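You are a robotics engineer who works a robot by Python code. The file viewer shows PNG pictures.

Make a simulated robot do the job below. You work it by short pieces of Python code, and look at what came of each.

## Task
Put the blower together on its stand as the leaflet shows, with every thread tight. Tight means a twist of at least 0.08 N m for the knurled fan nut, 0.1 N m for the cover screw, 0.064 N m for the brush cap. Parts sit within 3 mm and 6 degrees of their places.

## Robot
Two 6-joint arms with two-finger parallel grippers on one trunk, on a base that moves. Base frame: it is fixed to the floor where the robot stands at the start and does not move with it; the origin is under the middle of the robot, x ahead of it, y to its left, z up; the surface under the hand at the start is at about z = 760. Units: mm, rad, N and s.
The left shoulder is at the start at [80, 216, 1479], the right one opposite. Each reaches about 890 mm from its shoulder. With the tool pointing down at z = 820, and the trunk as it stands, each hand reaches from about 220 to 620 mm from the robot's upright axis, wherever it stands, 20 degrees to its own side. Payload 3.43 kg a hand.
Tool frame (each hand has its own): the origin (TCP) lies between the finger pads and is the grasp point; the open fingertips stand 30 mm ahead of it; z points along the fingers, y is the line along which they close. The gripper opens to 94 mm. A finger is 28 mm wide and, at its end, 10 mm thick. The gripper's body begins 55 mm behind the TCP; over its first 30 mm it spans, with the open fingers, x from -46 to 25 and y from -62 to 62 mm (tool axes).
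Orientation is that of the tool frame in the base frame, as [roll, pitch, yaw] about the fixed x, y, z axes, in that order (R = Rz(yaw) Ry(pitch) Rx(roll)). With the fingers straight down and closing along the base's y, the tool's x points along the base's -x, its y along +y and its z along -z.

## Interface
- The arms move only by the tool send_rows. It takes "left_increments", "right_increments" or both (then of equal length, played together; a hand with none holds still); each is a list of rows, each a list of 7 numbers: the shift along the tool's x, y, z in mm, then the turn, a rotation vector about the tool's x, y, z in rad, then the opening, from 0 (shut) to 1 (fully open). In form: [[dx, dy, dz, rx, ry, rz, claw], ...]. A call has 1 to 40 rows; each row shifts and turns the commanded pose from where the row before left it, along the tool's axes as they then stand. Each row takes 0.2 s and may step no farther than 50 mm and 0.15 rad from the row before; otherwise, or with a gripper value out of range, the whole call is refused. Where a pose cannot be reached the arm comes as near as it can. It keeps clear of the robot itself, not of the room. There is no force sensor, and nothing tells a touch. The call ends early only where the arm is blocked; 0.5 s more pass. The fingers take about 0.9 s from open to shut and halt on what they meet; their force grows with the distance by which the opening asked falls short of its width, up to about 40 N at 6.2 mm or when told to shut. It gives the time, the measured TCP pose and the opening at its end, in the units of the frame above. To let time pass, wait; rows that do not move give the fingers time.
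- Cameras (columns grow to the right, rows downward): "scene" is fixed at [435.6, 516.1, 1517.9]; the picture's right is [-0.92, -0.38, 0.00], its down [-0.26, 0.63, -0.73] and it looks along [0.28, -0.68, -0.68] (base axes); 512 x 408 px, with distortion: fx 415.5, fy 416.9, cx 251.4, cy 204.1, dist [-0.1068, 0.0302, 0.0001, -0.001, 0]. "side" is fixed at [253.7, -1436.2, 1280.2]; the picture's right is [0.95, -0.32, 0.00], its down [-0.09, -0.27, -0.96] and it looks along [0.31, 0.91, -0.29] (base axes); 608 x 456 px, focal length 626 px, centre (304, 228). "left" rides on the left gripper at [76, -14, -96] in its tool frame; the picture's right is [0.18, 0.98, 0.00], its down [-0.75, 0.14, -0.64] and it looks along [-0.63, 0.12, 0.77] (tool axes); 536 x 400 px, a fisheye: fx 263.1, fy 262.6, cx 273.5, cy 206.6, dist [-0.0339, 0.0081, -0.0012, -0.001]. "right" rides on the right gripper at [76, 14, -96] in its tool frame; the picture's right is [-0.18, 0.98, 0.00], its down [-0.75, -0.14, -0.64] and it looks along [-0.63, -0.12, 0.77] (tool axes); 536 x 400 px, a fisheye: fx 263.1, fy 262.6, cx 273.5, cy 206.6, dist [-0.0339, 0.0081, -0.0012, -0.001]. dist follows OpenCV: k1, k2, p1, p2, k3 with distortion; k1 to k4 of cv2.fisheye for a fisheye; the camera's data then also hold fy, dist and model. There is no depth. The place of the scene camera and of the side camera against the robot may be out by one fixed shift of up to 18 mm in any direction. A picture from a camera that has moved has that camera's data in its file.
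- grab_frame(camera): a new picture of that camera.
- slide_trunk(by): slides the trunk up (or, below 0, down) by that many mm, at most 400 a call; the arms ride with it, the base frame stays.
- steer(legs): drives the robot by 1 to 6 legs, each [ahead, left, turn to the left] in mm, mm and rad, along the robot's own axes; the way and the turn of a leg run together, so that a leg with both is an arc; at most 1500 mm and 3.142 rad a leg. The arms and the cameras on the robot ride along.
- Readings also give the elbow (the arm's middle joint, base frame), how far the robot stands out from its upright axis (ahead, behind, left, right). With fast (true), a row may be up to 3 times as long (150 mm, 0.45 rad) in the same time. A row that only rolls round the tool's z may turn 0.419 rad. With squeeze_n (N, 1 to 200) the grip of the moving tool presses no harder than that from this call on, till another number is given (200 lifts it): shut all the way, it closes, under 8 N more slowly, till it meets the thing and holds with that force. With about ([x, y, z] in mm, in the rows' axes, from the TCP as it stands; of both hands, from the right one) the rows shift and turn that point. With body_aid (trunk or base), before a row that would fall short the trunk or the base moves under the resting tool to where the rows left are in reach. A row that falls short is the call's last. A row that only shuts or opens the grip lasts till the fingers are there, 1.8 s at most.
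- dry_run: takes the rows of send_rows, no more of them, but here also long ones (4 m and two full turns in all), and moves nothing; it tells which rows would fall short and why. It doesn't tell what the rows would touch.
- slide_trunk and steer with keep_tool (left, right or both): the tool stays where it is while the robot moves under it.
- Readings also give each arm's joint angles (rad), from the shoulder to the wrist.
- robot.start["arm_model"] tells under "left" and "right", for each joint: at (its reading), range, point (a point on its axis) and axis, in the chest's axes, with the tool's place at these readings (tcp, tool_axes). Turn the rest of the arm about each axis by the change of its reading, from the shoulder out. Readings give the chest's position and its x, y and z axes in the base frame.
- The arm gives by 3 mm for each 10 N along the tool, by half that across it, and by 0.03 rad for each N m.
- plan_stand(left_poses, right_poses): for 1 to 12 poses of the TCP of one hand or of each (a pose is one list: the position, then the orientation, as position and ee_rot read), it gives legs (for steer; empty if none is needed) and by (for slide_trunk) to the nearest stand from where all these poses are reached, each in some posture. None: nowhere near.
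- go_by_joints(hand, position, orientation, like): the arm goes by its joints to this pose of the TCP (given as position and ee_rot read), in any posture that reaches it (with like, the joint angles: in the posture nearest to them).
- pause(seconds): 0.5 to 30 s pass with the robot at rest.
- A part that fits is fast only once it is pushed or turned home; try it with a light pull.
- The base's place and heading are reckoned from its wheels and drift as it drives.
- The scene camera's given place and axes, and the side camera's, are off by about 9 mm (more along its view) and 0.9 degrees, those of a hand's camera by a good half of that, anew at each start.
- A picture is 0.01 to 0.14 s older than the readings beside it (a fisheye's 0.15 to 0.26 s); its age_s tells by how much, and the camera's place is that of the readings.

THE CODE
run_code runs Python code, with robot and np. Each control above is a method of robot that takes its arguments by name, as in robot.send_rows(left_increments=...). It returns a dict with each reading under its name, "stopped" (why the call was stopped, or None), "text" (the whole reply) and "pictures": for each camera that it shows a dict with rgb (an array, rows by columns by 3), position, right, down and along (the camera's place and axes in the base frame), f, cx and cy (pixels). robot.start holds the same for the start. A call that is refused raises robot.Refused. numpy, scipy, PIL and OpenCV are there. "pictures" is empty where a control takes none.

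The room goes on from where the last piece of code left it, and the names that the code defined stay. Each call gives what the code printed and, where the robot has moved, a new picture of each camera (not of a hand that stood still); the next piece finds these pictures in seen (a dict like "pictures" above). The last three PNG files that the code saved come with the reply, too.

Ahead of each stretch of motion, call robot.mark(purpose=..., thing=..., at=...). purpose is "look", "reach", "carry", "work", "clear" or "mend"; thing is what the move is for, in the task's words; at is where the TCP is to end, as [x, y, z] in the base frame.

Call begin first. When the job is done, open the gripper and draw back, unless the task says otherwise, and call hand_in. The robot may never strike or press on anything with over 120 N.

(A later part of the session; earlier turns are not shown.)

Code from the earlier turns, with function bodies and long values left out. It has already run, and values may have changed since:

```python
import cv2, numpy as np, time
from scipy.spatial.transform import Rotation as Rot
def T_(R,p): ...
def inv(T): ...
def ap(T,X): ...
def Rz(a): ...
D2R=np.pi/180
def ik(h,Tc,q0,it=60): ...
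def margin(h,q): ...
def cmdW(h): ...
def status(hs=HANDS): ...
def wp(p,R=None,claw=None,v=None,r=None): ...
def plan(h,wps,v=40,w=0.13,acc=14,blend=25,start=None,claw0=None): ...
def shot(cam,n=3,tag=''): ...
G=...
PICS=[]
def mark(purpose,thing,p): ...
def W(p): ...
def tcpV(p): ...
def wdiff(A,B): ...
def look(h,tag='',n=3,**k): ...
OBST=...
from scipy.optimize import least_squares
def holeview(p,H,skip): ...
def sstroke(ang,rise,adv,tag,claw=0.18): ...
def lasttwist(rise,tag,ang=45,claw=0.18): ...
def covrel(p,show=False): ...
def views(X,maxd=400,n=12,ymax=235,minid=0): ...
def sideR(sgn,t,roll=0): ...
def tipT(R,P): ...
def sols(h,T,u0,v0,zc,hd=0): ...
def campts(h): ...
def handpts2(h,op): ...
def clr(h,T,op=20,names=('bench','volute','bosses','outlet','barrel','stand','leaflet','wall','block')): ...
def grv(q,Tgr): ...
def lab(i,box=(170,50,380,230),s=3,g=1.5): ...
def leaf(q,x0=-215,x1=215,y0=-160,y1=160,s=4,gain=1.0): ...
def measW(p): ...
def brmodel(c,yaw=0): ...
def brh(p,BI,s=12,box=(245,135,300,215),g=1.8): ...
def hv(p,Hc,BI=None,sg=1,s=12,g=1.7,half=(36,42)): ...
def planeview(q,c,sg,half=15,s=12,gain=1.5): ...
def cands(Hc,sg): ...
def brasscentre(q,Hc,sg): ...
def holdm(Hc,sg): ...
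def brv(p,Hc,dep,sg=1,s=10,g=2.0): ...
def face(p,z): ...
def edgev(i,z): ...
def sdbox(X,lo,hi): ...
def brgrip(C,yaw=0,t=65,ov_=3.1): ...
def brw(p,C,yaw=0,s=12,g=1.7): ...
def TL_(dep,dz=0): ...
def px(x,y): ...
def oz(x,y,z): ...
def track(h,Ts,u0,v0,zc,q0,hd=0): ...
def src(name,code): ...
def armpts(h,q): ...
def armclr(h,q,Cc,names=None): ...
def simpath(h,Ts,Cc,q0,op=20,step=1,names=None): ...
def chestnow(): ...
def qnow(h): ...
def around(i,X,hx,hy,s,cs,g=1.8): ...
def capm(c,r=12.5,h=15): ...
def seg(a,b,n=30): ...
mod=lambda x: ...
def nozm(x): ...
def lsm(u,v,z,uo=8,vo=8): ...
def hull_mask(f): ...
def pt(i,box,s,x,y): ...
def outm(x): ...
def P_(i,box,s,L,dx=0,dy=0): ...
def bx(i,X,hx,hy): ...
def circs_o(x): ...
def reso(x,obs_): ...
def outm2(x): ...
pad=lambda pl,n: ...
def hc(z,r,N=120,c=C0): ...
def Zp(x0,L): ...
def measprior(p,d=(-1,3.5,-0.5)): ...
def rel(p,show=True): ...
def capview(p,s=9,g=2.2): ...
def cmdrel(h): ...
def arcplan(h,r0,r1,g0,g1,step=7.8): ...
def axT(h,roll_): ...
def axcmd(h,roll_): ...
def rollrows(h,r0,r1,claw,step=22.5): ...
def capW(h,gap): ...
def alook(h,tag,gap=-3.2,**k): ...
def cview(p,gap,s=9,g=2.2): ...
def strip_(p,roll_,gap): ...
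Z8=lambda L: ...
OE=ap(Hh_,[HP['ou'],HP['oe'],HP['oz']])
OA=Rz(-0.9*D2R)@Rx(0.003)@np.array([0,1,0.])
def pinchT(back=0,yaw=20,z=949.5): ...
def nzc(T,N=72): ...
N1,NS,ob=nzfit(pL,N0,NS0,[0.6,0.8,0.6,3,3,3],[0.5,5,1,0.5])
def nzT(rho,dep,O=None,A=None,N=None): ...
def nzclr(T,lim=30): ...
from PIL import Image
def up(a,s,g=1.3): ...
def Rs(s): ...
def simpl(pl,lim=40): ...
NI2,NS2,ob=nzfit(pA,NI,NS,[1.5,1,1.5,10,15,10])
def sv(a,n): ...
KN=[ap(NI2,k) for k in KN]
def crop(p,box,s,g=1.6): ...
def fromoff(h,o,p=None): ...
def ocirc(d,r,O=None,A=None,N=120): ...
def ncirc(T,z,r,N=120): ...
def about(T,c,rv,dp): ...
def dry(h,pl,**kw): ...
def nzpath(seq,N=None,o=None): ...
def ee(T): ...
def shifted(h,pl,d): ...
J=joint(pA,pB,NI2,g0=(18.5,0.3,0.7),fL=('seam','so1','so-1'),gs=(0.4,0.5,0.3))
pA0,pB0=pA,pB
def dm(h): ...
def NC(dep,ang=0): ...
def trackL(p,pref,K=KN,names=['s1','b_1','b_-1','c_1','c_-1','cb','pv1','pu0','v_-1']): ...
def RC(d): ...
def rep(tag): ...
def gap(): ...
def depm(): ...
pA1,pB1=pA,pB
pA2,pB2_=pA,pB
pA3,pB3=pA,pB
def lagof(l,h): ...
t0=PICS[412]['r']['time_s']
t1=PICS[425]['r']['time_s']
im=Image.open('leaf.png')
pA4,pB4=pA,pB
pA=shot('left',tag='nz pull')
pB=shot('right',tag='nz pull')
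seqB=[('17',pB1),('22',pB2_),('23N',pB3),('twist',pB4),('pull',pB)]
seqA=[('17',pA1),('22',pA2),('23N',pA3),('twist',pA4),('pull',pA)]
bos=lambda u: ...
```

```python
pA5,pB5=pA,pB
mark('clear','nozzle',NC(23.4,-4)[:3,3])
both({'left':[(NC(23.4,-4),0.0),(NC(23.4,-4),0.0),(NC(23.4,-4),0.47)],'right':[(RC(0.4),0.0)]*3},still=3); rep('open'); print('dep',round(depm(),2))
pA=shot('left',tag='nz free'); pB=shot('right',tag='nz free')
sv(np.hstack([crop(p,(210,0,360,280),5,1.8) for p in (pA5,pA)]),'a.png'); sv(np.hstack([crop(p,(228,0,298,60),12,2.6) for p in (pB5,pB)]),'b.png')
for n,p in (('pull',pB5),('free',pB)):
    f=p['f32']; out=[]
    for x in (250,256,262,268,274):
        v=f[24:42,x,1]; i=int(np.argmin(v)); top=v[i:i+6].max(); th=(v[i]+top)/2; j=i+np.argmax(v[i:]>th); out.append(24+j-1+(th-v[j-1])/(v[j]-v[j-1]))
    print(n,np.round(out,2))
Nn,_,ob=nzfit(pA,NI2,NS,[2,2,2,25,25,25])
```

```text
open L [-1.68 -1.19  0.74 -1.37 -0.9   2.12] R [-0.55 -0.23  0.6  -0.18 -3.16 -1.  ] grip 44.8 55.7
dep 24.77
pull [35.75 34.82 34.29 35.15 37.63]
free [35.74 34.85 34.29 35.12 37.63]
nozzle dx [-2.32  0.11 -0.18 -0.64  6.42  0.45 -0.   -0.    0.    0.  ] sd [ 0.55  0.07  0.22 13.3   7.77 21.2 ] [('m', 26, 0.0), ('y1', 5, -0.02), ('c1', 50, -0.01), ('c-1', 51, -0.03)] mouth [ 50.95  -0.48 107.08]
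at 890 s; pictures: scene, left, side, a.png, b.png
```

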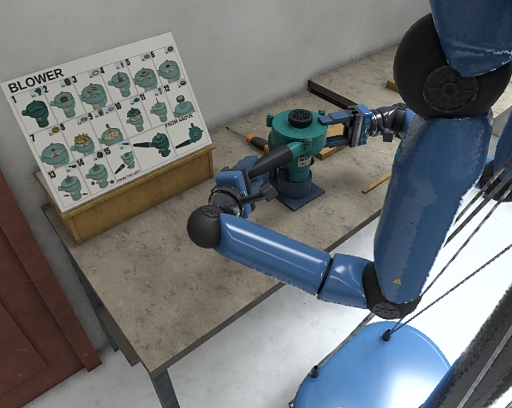

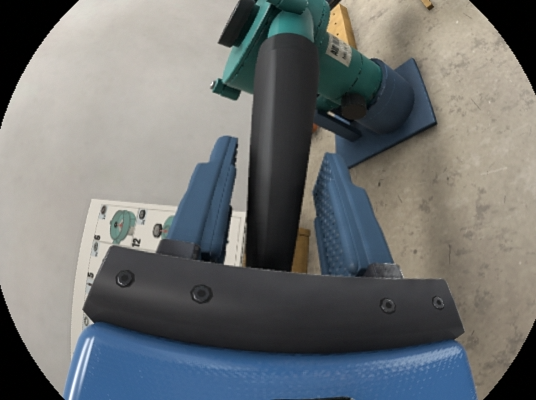

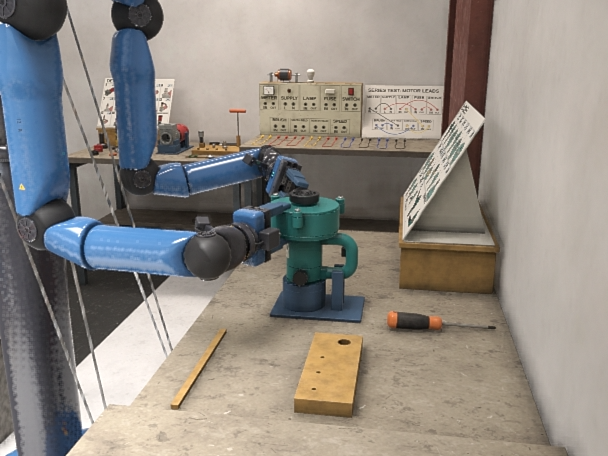

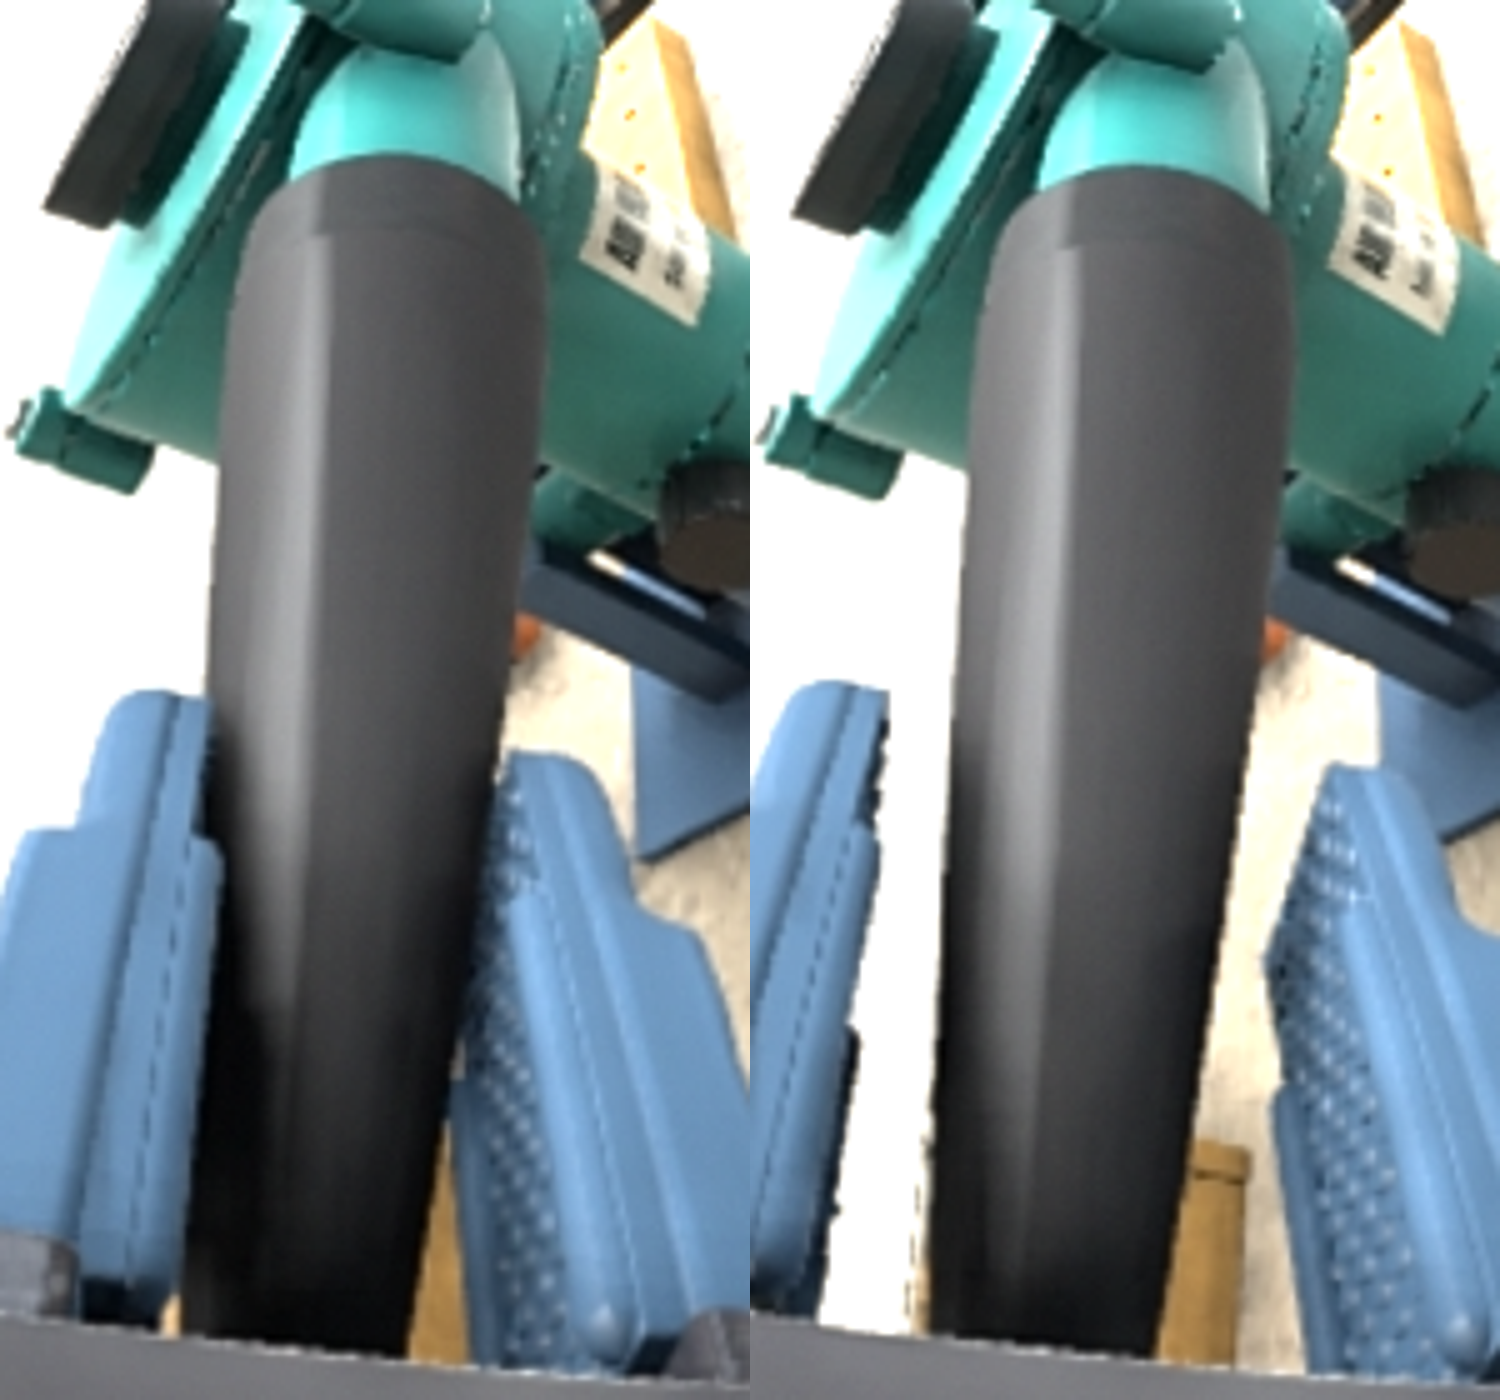

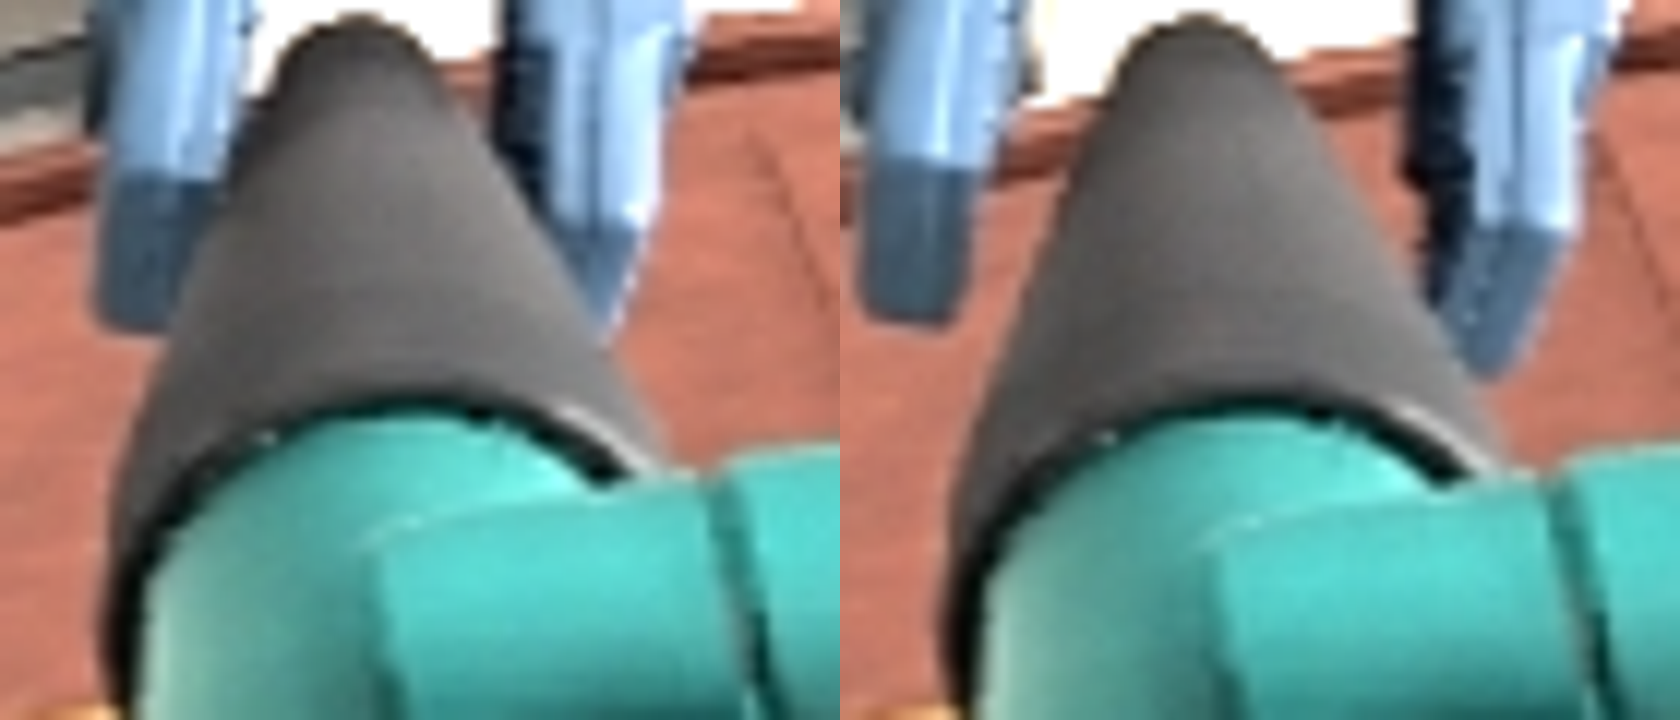

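```python
def shift(pa,pb,box):
    a=pa['f32'][...,1].astype(np.float32); b=pb['f32'][...,1].astype(np.float32); ys,xs=np.mgrid[box[1]:box[3],box[0]:box[2]]
    A=a[ys,xs]
    def res(x): return (_mc(b,[ys+x[1],xs+x[0]],order=3)*x[2]-A).ravel()
    s=least_squares(res,[0.01,0.01,1.],loss='soft_l1',f_scale=4,diff_step=None,x_scale=[1,1,0.1]); return s.x[:2].round(2)
seqB=[('17',pB1),('22',pB2_),('23N',pB3),('twist',pB4),('pull',pB5),('free',pB)]
for n,p in seqB:
    print(n,'boss',shift(pB4,p,(284,44,302,70)),'boss2',shift(pB4,p,(262,66,300,80)),'ring',shift(pB4,p,(244,30,280,38)),'tip',shift(pB4,p,(252,0,264,6)))
seqA=[('17',pA1),('22',pA2),('23N',pA3),('twist',pA4),('pull',pA5),('free',pA)]
for n,p in seqA: print(n,'boss',shift(pA4,p,(286,5,304,16)),'mouth',shift(pA4,p,(274,26,304,36)))
```

```text
17 boss [-0.    0.09] boss2 [-0.16  0.01] ring [ 0.42 -2.85] tip [0.02 0.  ]
22 boss [0.01 0.  ] boss2 [-0.04  0.02] ring [-0.04 -1.09] tip [0.34 0.44]
23N boss [0.   0.01] boss2 [-0.01  0.13] ring [-0.    0.01] tip [0.32 0.05]
twist boss [0. 0.] boss2 [0.   0.01] ring [0. 0.] tip [0. 0.]
pull boss [0.01 0.01] boss2 [0.02 0.01] ring [ 0.06 -0.14] tip [-0.34  0.38]
free boss [ 0.01 -0.01] boss2 [ 0.01 -0.  ] ring [ 0.01 -0.15] tip [-0.74  0.54]
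17 boss [-0.8  -1.38] mouth [ 0.16 -0.2 ]
22 boss [ 0.82 -0.5 ] mouth [-0.    0.06]
23N boss [ 0.11 -0.02] mouth [-0.12 -0.  ]
twist boss [0.01 0.  ] mouth [0.01 0.  ]
pull boss [-1.76  0.16] mouth [-0.09  0.23]
free boss [-0.34  2.6 ] mouth [-0.49  2.54]
at 890 s; pictures: none, as the robot has not moved
```

```python
pA6,pB6=pA,pB
L0=cmdW('left'); R0=cmdW('right'); dLf,dRf=dm('left'),dm('right')
def sh(T,d): return T_(np.eye(3),np.array(d,float))@T
dl=np.array([1.9,-8.9,-0.96]); dr=np.array([1.65,8.95,0])
mark('work','nozzle',sh(L0,dl)[:3,3])
both({'left':[(L0,0.0)]+[(sh(L0,dl*s),0.0) for s in (0.35,0.7,1)],'right':[(R0,0.0)]+[(sh(R0,dr*s),0.0) for s in (0.35,0.7,1)]},still=2)
print((dm('left')-dLf).round(2),(dm('right')-dRf).round(2),G['r']['left_grip_width'],G['r']['right_grip_width'])
pB=shot('right',tag='nz 35N'); pA=shot('left',tag='nz 35N')
print('boss',shift(pB4,pB,(284,44,302,70)),'ring',shift(pB4,pB,(244,30,280,38)))
sv(np.hstack([crop(p,(228,0,298,60),12,2.6) for p in (pB6,pB)]),'b.png')
```

```text
[-0.31  9.96  0.96  1.35 -0.31 11.71] [-1.48 -8.41 -0.7  -1.3   4.83 -4.  ] 29.5 55.7
boss [-0.01  0.03] ring [0.02 0.01]
at 892 s; pictures: scene, left, side, b.png
```

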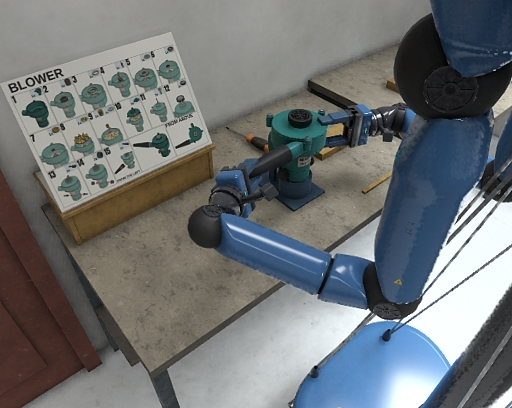

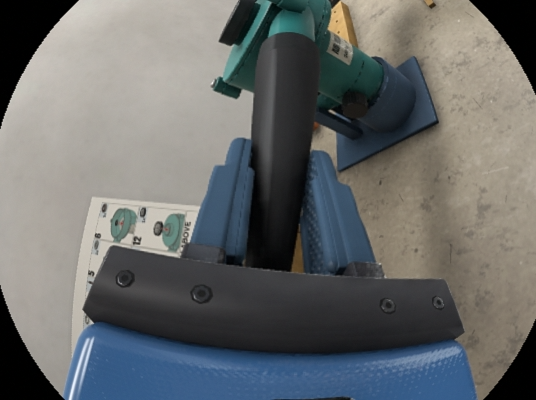

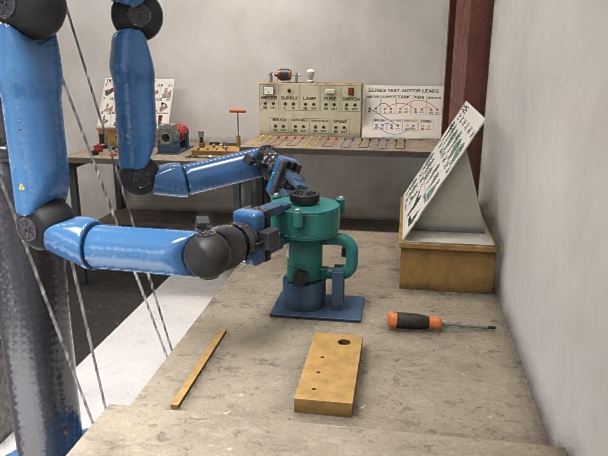

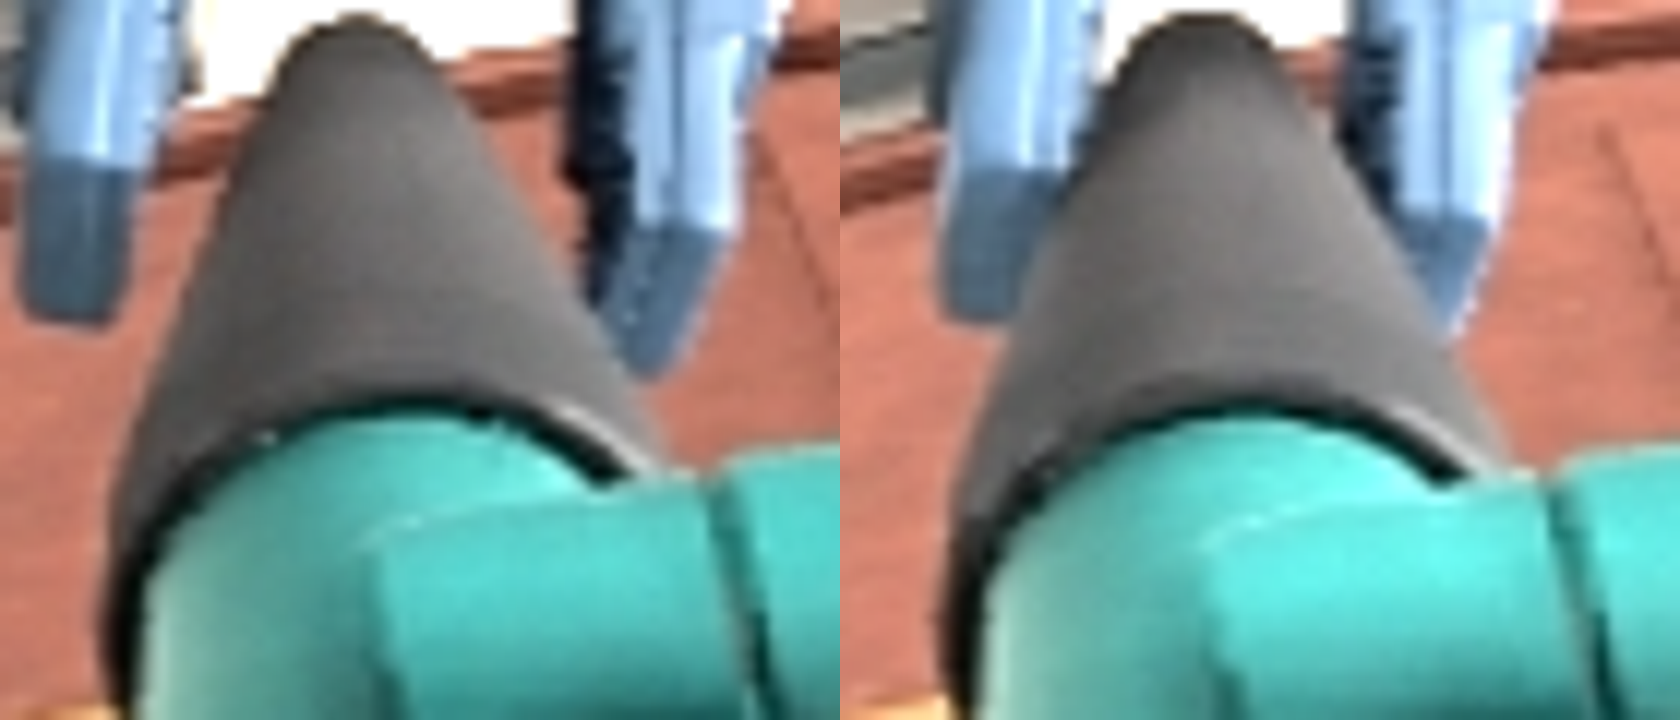

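```python
pA7,pB7=pA,pB
N6,_,_=nzfit(pA6,NI2,NS,[2,2,2,25,25,25],show=False); TN6=L0@N6; ax=TN6[:3,2]; c6=ap(TN6,[0,0,95.]); print(ax.round(3),OA.round(3))
ax=(ax+OA)/np.linalg.norm(ax+OA)
def comp(T,F): z=T[:3,2]; return sh(T,-(0.15*F+0.15*(z@F)*z))
def LT(a,f): return comp(about(L0,c6,-ax*a*D2R,[0,0,0]),OA*f)
print(dry('left',[(LT(a,14),0.0) for a in range(3,46,6)]))
mark('work','nozzle',LT(38,14)[:3,3])
for seq in ((3,8,14,20),(26,31),(35,38)):
    both({'left':[(LT(a,14),0.0) for a in seq],'right':[(comp(R0,-OA*14),0.0)]*len(seq)},still=1); ang=seq[-1]
    a=dm('left')-dLf; b=dm('right')-dRf; print(ang,a.round(2),b.round(2),G['r']['left_grip_width'],G['r']['right_grip_width'],[k for k in G['r'] if 'reach' in k])
    if a[4]>32 or abs(a[[0,2]]).max()>4.5: break
pB=shot('right',tag='nz turned'); pA=shot('left',tag='nz turned')
print('boss',shift(pB4,pB,(284,44,302,70)),'ring',shift(pB4,pB,(244,30,280,38)))
sv(np.hstack([crop(p,(228,0,298,60),12,2.6) for p in (pB7,pB)]),'b.png')
```

```text
[ 0.02  1.   -0.01] [0.02 1.   0.  ]
every row is in reach
20 [-0.21  4.44 -1.26 -0.35 13.58 12.33] [-0.59 -3.61 -1.01  1.48  3.71 -3.  ] 29.4 55.7 []
31 [-0.38  4.14 -0.4  -3.   10.56  8.01] [-0.68 -3.65 -1.01  1.48  3.71 -3.  ] 29.4 55.7 []
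38 [ 0.95  5.61 -0.77 -1.4  12.5   7.28] [-0.54 -3.69 -1.01  0.74  1.86 -3.  ] 29.6 55.7 []
boss [-0.08 -0.17] ring [0.01 0.01]
at 898 s; pictures: scene, left, side, b.png
```

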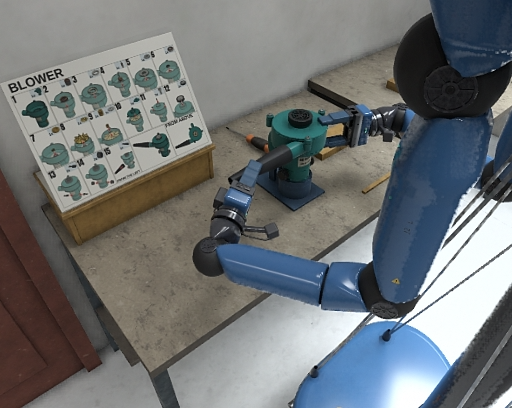

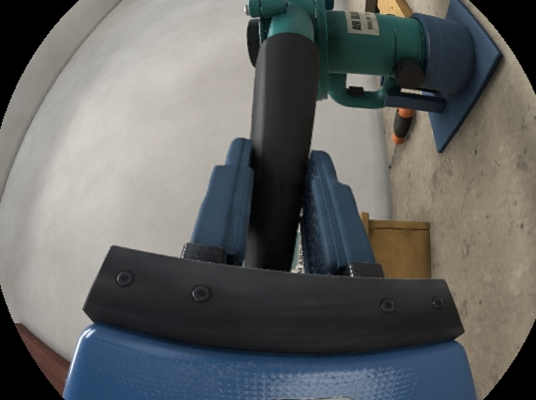

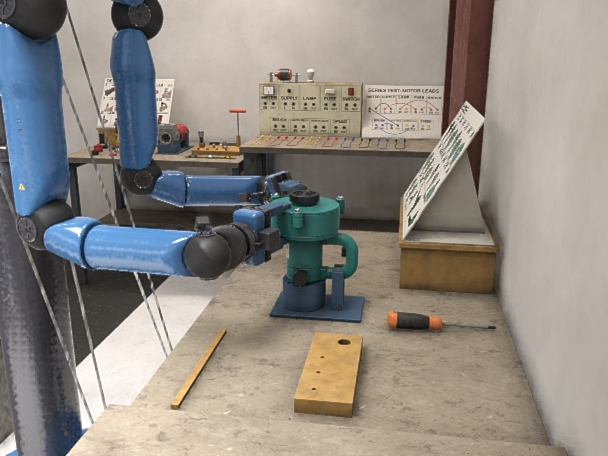

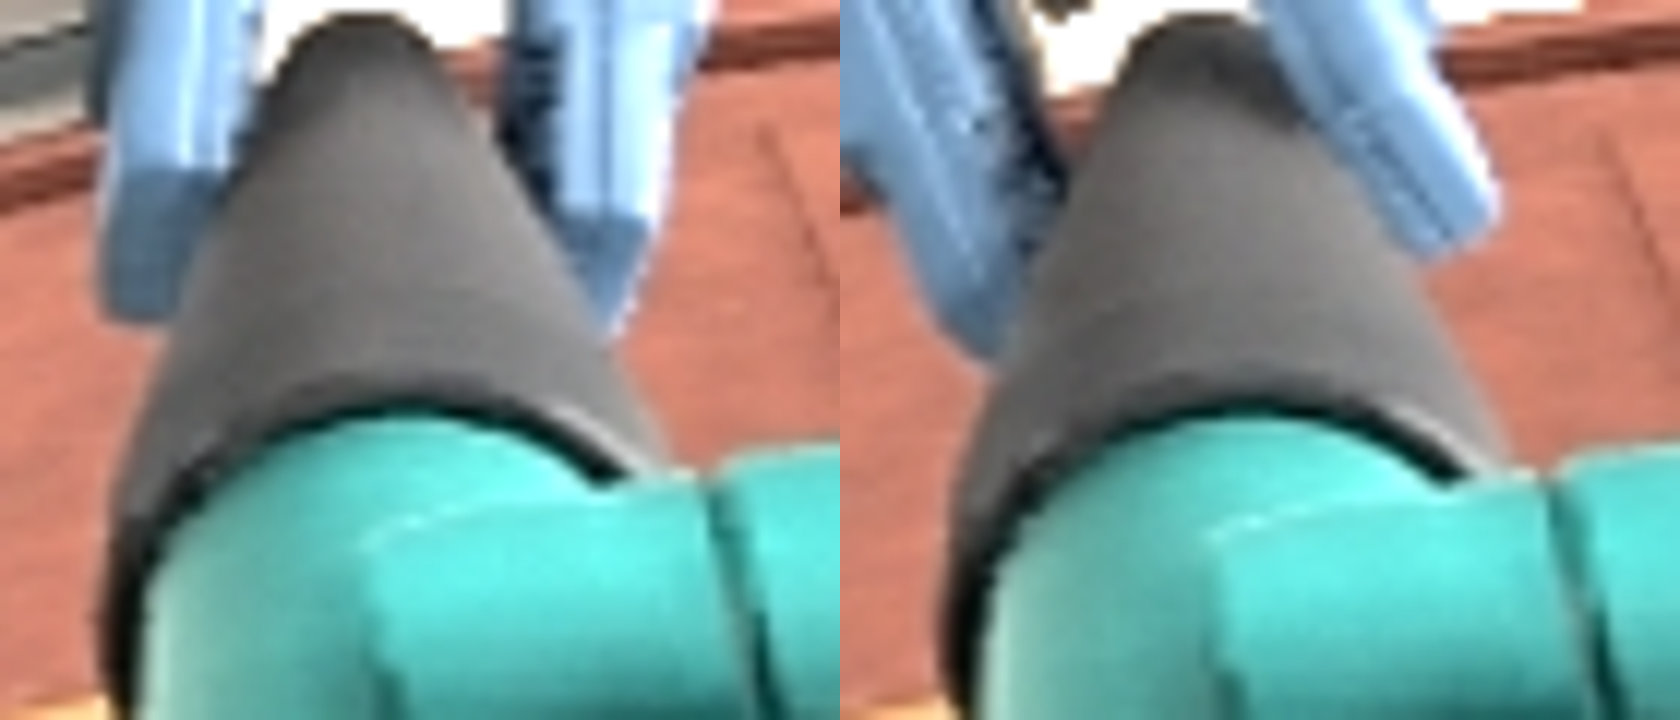

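```python
pA8,pB8=pA,pB
mark('work','nozzle',LT(37.5,0)[:3,3])
both({'left':[(LT(37.5,0),0.0),(LT(37.5,0),0.39)],'right':[(R0,0.0)]*2},still=2)
dLg,dRg=dm('left'),dm('right'); print((dLg-dLf).round(2),(dRg-dRf).round(2),G['r']['left_grip_width'])
pB=shot('right',tag='nz free2'); pA=shot('left',tag='nz free2')
print('boss',shift(pB4,pB,(284,44,302,70)),'ring',shift(pB4,pB,(244,30,280,38)))
for p in (pA7,pA8,pA): N9,_,_=nzfit(p,NI2,NS,[2,2,2,25,25,25])
print(ap(N9,[0,0,95.]).round(2),ap(NI2,[0,0,95.]).round(2))
sv(np.hstack([crop(p,(228,0,298,60),12,2.6) for p in (pB8,pB)]),'b.png')
```

```text
[ 0.49  1.06 -2.19 -0.81  0.71 -1.93] [-0.84 -0.55 -1.4  -0.93  0.37 -2.  ] 36.6
boss [0.01 0.01] ring [ 0.02 -0.06]
nozzle dx [-1.35  0.12 -0.38 -4.92  3.76  3.05 -0.   -0.    0.    0.  ] sd [ 0.75  0.1   0.34 13.51 10.61 21.56] [('m', 26, -0.04), ('y1', 5, -0.01), ('y-1', 4, -0.21), ('c1', 24, -0.01), ('c-1', 20, -0.07)] mouth [ 51.7    0.01 107.01]
nozzle dx [-3.13  0.14 -0.38 -1.95 24.6   1.37  0.   -0.   -0.   -0.  ] sd [ 0.74  0.11  0.34 13.57 10.69 21.15] [('m', 25, -0.0), ('y1', 5, 0.04), ('y-1', 5, 0.14), ('c1', 24, -0.02), ('c-1', 24, -0.03)] mouth [ 51.6   -0.3  105.94]
nozzle dx [-3.37 -0.64 -0.11 -3.59 15.84  2.32  0.   -0.   -0.   -0.  ] sd [ 0.48  0.06  0.21 13.51  6.85 21.32] [('m', 24, 0.02), ('y1', 5, 0.02), ('y-1', 5, 0.33), ('c1', 45, -0.02), ('c-1', 47, -0.07)] mouth [ 50.65  -0.9  106.66]
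[-0.77 -0.69 26.78] [ 2.6  -0.05 26.9 ]
at 899 s; pictures: scene, left, side, b.png
```

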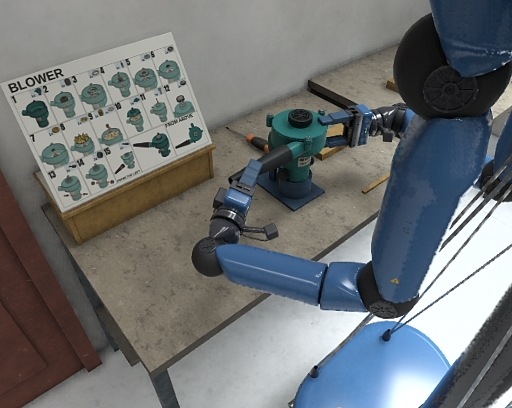

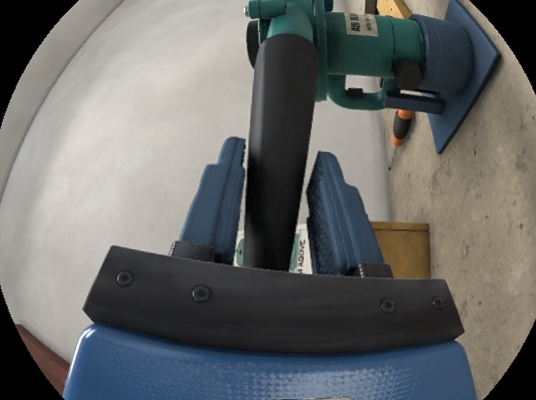

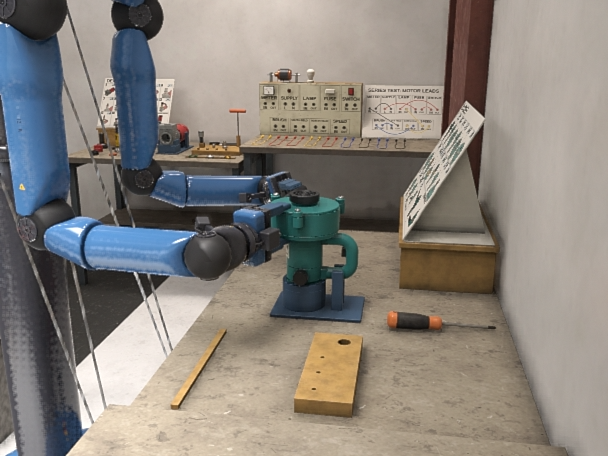

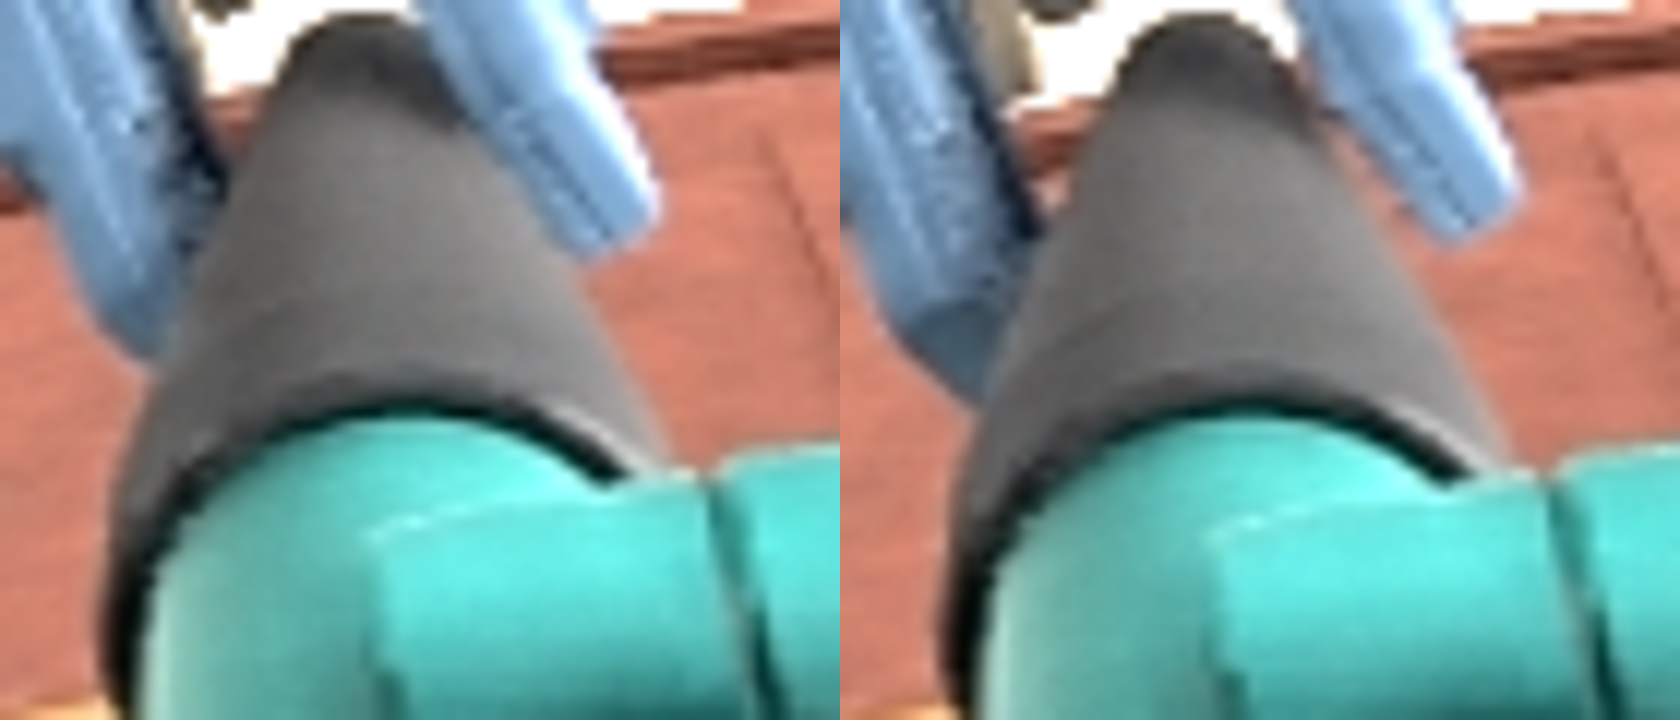

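```python
pB9=pB
L1_=cmdW('left')@T_(np.eye(3),[0,-0.7,0])
both({'left':[(L1_,0.33),(L1_,0.0)]+[(comp(L1_,-OA*f),0.0) for f in (5,10.5)],'right':[(R0,0.0)]*2+[(comp(R0,OA*f),0.0) for f in (5,10.5)]},still=2)
a=dm('left')-dLg; b=dm('right')-dRg; print(a.round(2),b.round(2),G['r']['left_grip_width'])
for T,d in ((L1_,a),(R0,b)):
    z=T[:3,2]; print('force on hand',np.linalg.solve(0.15*np.eye(3)+0.15*np.outer(z,z),d[:3]).round(1))
pB=shot('right',tag='nz pull2'); pA=shot('left',tag='nz pull2')
print('boss',shift(pB4,pB,(284,44,302,70)),'ring',shift(pB4,pB,(244,30,280,38)))
sv(np.hstack([crop(p,(228,0,298,60),12,2.6) for p in (pB9,pB)]),'b.png')
```

```text
[ 0.94 -3.58  0.55  5.92 -2.22  1.03] [ 0.53  2.81 -0.1   1.86 -0.74  1.  ] 29.9
force on hand [  0.4 -13.5   1.7]
force on hand [ 0.1 10.  -0.6]
boss [ 0.03 -0.04] ring [ 0.41 -0.05]
at 903 s; pictures: scene, left, side, b.png
```

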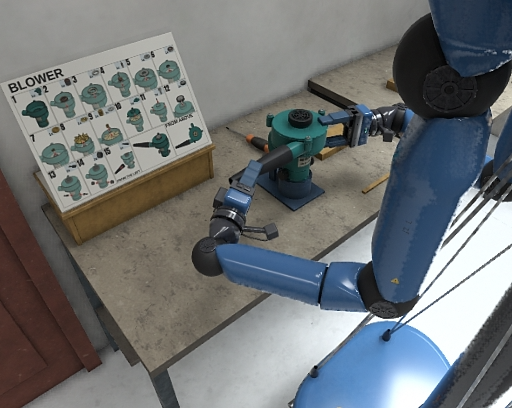

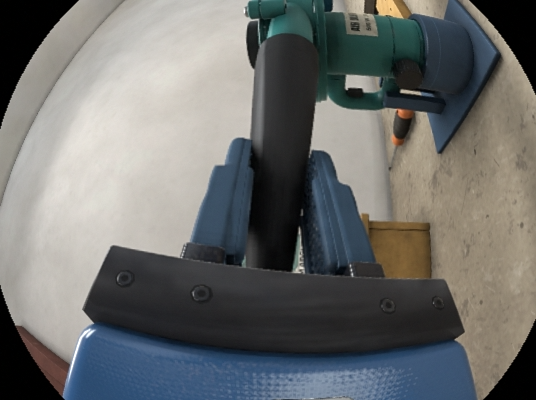

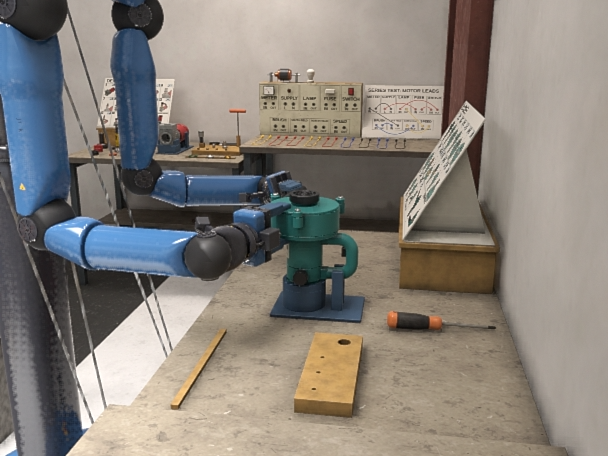

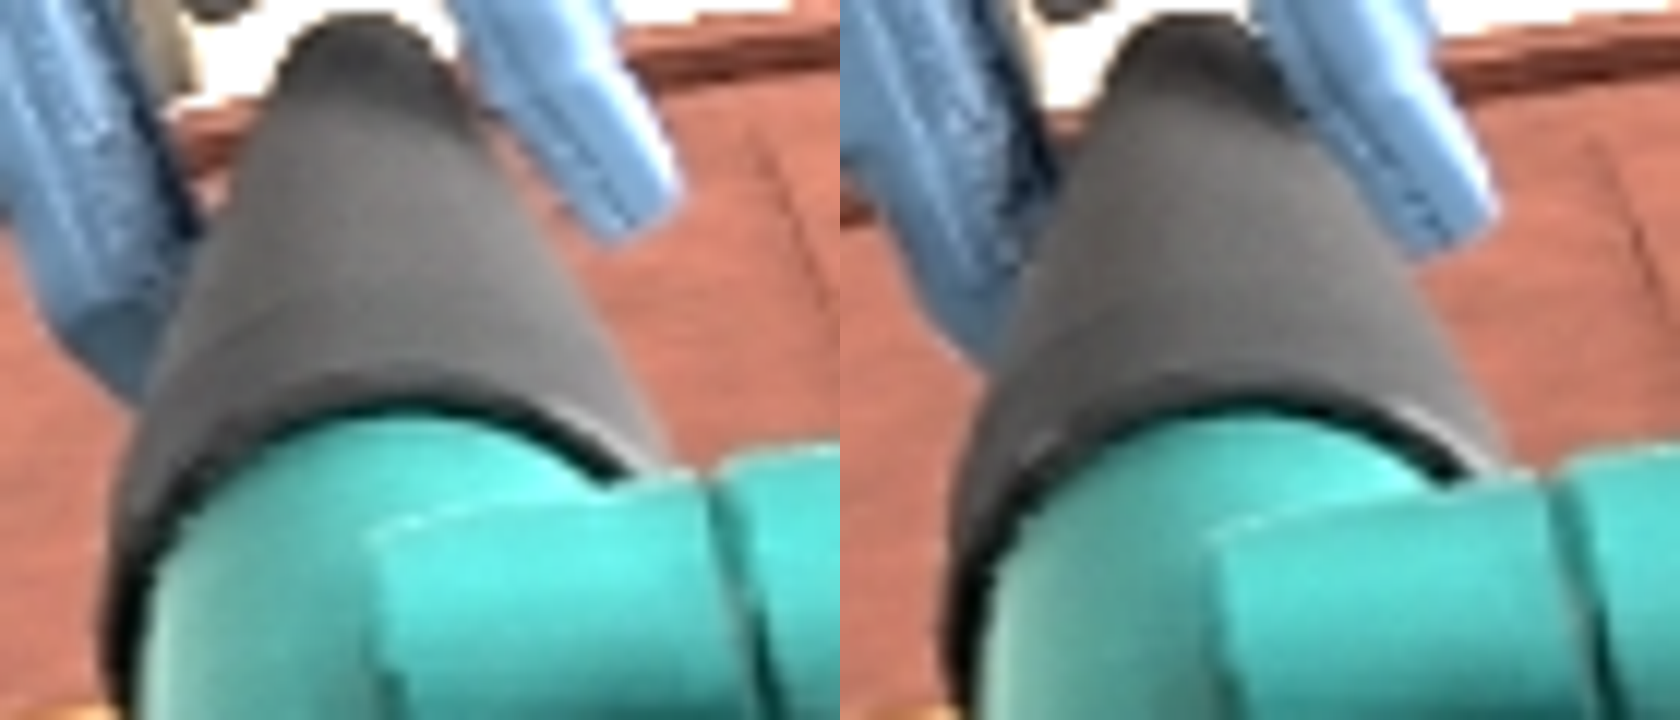

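```python
TNw=T_(np.c_[np.cross(OA,[0,0,1.]),np.cross(OA,np.cross(OA,[0,0,1.])),OA],OE-OA*21)
def nzd(X):
    Y=ap(inv(TNw),X); z=np.clip(Y[:,2],0,160); r=np.interp(z,[0,18,160],[22,22,9.9]); return np.hypot(np.maximum(np.hypot(Y[:,0],Y[:,1])-r,0),Y[:,2]-z)
OBST['nozzle']=nzd
zl=L1_[:3,2]; zr=R0[:3,2]; print(zl.round(2),zr.round(2))
pL=[(L1_,0.0),(L1_,0.6)]+plan('left',[wp(L1_[:3,3]-zl*45,L1_[:3,:3],claw=0.8,v=22),wp(L1_[:3,3]-zl*75+[-65,20,35],L1_[:3,:3],claw=1.0)],start=L1_,claw0=0.6)
pR=[(R0,0.0),(R0,0.76)]+plan('right',[wp(R0[:3,3]-zr*45,R0[:3,:3],claw=0.8,v=22),wp(R0[:3,3]-zr*125+[-10,0,15],R0[:3,:3],claw=1.0)],start=R0,claw0=0.76)
print(dry('left',pL)); print(dry('right',pR))
for h,P_,o in (('left',pL,[-3,3,2,8,0,0]),('right',pR,[-4,-3,-7,0,0,0])):
    q=np.array(qnow(h))
    for T,c in P_[1:]:
        Tv=sh(T,o[:3]); q,e=ik(h,inv(chestnow())@T,q,it=150); print(h,Tv[:3,3].round(),round(float(c),2),'m %.2f'%margin(h,q)[0],clr(h,Tv,94*c,None,90),armclr(h,q,chestnow()))
```

```text
[ 0.49 -0.86  0.16] [ 0.37  0.93 -0.  ]
every row is in reach
every row is in reach
left [-56. 203. 945.] 0.6 m 0.45 {'outlet': 66.3, 'nozzle': 10.9} {'nozzle': 54}
left [-60. 210. 944.] 0.63 m 0.42 {'outlet': 73.1, 'nozzle': 13.2} {}
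left [-69. 226. 941.] 0.72 m 0.36 {'nozzle': 19.1} {}
left [-82. 242. 941.] 0.81 m 0.29 {'nozzle': 26.7} {}
left [-106.  258.  948.] 0.87 m 0.20 {'nozzle': 31.9} {}
left [-134.  274.  959.] 0.94 m 0.10 {'nozzle': 50.2} {}
left [-151.  284.  965.] 0.98 m 0.03 {'nozzle': 66.2} {}
left [-157.  288.  968.] 1.0 m 0.00 {'nozzle': 72.2} {}
right [-43. -63. 951.] 0.76 m 0.63 {'volute': 5.5, 'bosses': 16.9, 'outlet': 76.3, 'barrel': 8.8, 'stand': 56.0, 'caps': 51.8} {}
right [-45. -69. 951.] 0.77 m 0.61 {'volute': 5.8, 'bosses': 18.1, 'outlet': 82.7, 'barrel': 15.8, 'stand': 61.6, 'caps': 52.9} {}
right [-52. -86. 951.] 0.78 m 0.55 {'volute': 6.7, 'bosses': 19.4, 'barrel': 34.0, 'stand': 77.4, 'caps': 55.2} {}
right [ -60. -105.  952.] 0.8 m 0.48 {'volute': 22.9, 'bosses': 25.8, 'barrel': 54.6, 'caps': 64.5} {}
right [ -73. -129.  956.] 0.87 m 0.39 {'volute': 49.2, 'bosses': 47.5, 'barrel': 81.5, 'caps': 83.6} {}
right [ -87. -156.  962.] 0.94 m 0.29 {'volute': 79.6, 'bosses': 77.0} {}
right [ -96. -173.  965.] 0.98 m 0.22 {} {}
right [ -99. -179.  966.] 1.0 m 0.20 {} {}
at 905 s; pictures: scene, side
```

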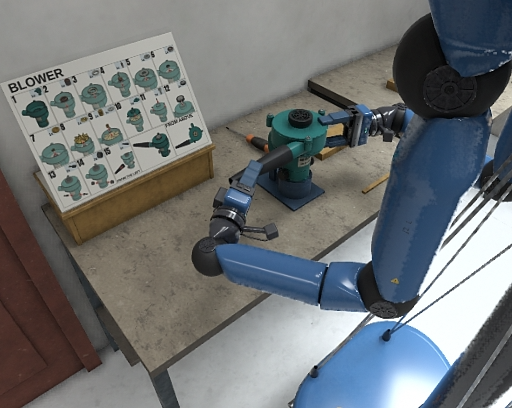

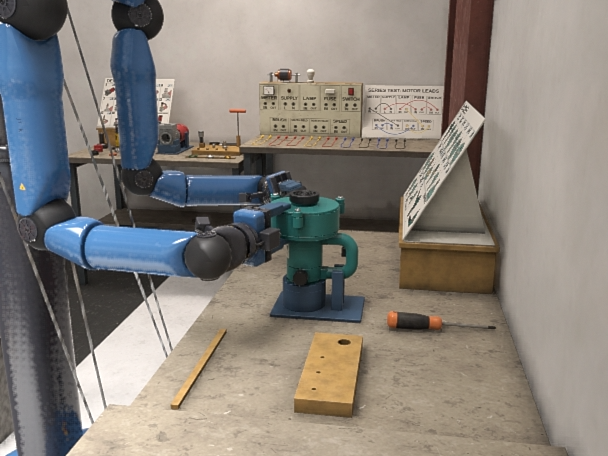

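```python
endL=L1_[:3,3]-zl*75+[-85,20,35]
pL=[(L1_,0.0),(L1_,0.6)]+plan('left',[wp(L1_[:3,3]-zl*45,L1_[:3,:3],claw=0.8,v=22),wp(endL,Rz(18*D2R)@L1_[:3,:3],claw=1.0)],start=L1_,claw0=0.6)
tx=dry('left',pL); print(tx); q=np.array(qnow('left')); mn=99
for T,c in pL[1:]:
    q,e=ik('left',inv(chestnow())@T,q,it=150); cl=clr('left',sh(T,[-3,3,2]),94*c,None,120); mn=min(mn,min(cl.values(),default=99)); print(T[:3,3].round(),'m %.2f'%margin('left',q)[0],cl)
assert 'every row' in tx and mn>9
mark('clear','nozzle',endL)
both({'left':pL,'right':pR},still=2); status(); print([k for k in G['r'] if 'reach' in k])
pA=shot('left',tag='final'); pB=look('right',tag='final')
up(pA['f32'],2.5).save('a.png'); up(pB['f32'],2.5).save('b.png')
```

```text
left hand would fall short: row 7, 8, 9, 10 (row 7: the arm would meet the robot's body; short by 19.0 mm and 0.052 rad; the last pose is in reach with the trunk moved by -600.0 mm; with body_aid the robot looks for a place from which the rows are in reach)
[-53. 200. 943.] m 0.45 {'bench': 103.6, 'volute': 106.2, 'outlet': 66.3, 'nozzle': 10.9}
[-56. 206. 942.] m 0.43 {'bench': 102.6, 'volute': 112.5, 'outlet': 72.2, 'nozzle': 12.9}
[-65. 221. 939.] m 0.37 {'bench': 99.8, 'outlet': 88.4, 'nozzle': 18.2}
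[-76. 236. 938.] m 0.32 {'bench': 98.7, 'outlet': 105.4, 'nozzle': 26.5}
[-96. 249. 942.] m 0.29 {'bench': 102.8, 'nozzle': 30.0}
[-127.  263.  951.] m 0.25 {'bench': 112.1, 'nozzle': 46.4}
[-153.  275.  959.] m 0.20 {'nozzle': 69.7}
[-169.  282.  964.] m 0.16 {'nozzle': 85.8}
[-174.  285.  966.] m 0.14 {'nozzle': 91.8}
Traceback (most recent call last):
  File "code376", line 6, in <module>
    assert 'every row' in tx and mn>9
           ^^^^^^^^^^^^^^^^^^^^^^^^^^
AssertionError
at 908 s; pictures: scene, side
```

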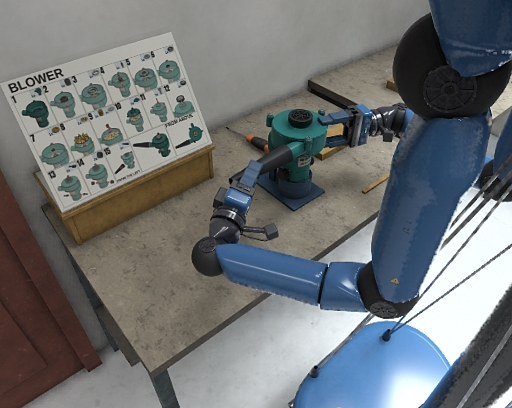

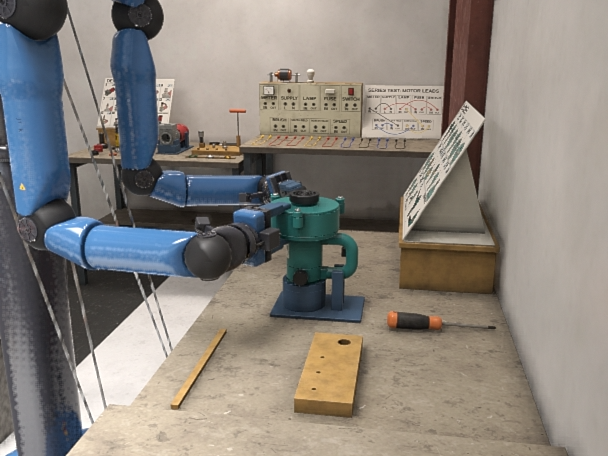

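```python
pB=shot('right',tag='nz pull2b'); print('boss',shift(pB4,pB,(284,44,302,70)),'ring',shift(pB4,pB,(244,30,280,38)),shift(pB9,pB,(244,30,280,38)))
best=None
for d,yw in (([-60,55,30],12),([-55,70,30],15),([-60,45,30],8),([-65,20,35],2),([-50,60,60],12)):
    endL=L1_[:3,3]-zl*75+d
    P_=[(L1_,0.0),(L1_,0.6)]+plan('left',[wp(L1_[:3,3]-zl*45,L1_[:3,:3],claw=0.8,v=22),wp(endL,Rz(yw*D2R)@L1_[:3,:3],claw=1.0)],start=L1_,claw0=0.6)
    tx=dry('left',P_); q=np.array(qnow('left'))
    for T,c in P_: q,e=ik('left',inv(chestnow())@T,q,it=150)
    cl=clr('left',sh(T,[-3,3,2]),94,None,150); print(d,yw,tx[:60],'m %.2f'%margin('left',q)[0],cl)
    if 'every row' in tx and best is None and margin('left',q)[0]>0.04: best=(P_,endL)
```

```text
boss [-0.01 -0.01] ring [-0.01 -0.16] [ 0.08 -0.03]
[-60, 55, 30] 12 left hand would fall short: row 10 (row 10: the arm would me m 0.10 {'bench': 121.5, 'nozzle': 92.2}
[-55, 70, 30] 15 every row is in reach m 0.13 {'bench': 121.5, 'nozzle': 100.7}
[-60, 45, 30] 8 every row is in reach m 0.06 {'bench': 121.5, 'nozzle': 83.6}
[-65, 20, 35] 2 every row is in reach m 0.03 {'bench': 126.5, 'nozzle': 72.2}
[-50, 60, 60] 12 every row is in reach m 0.14 {'nozzle': 84.4}
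at 911 s; pictures: scene, side
```

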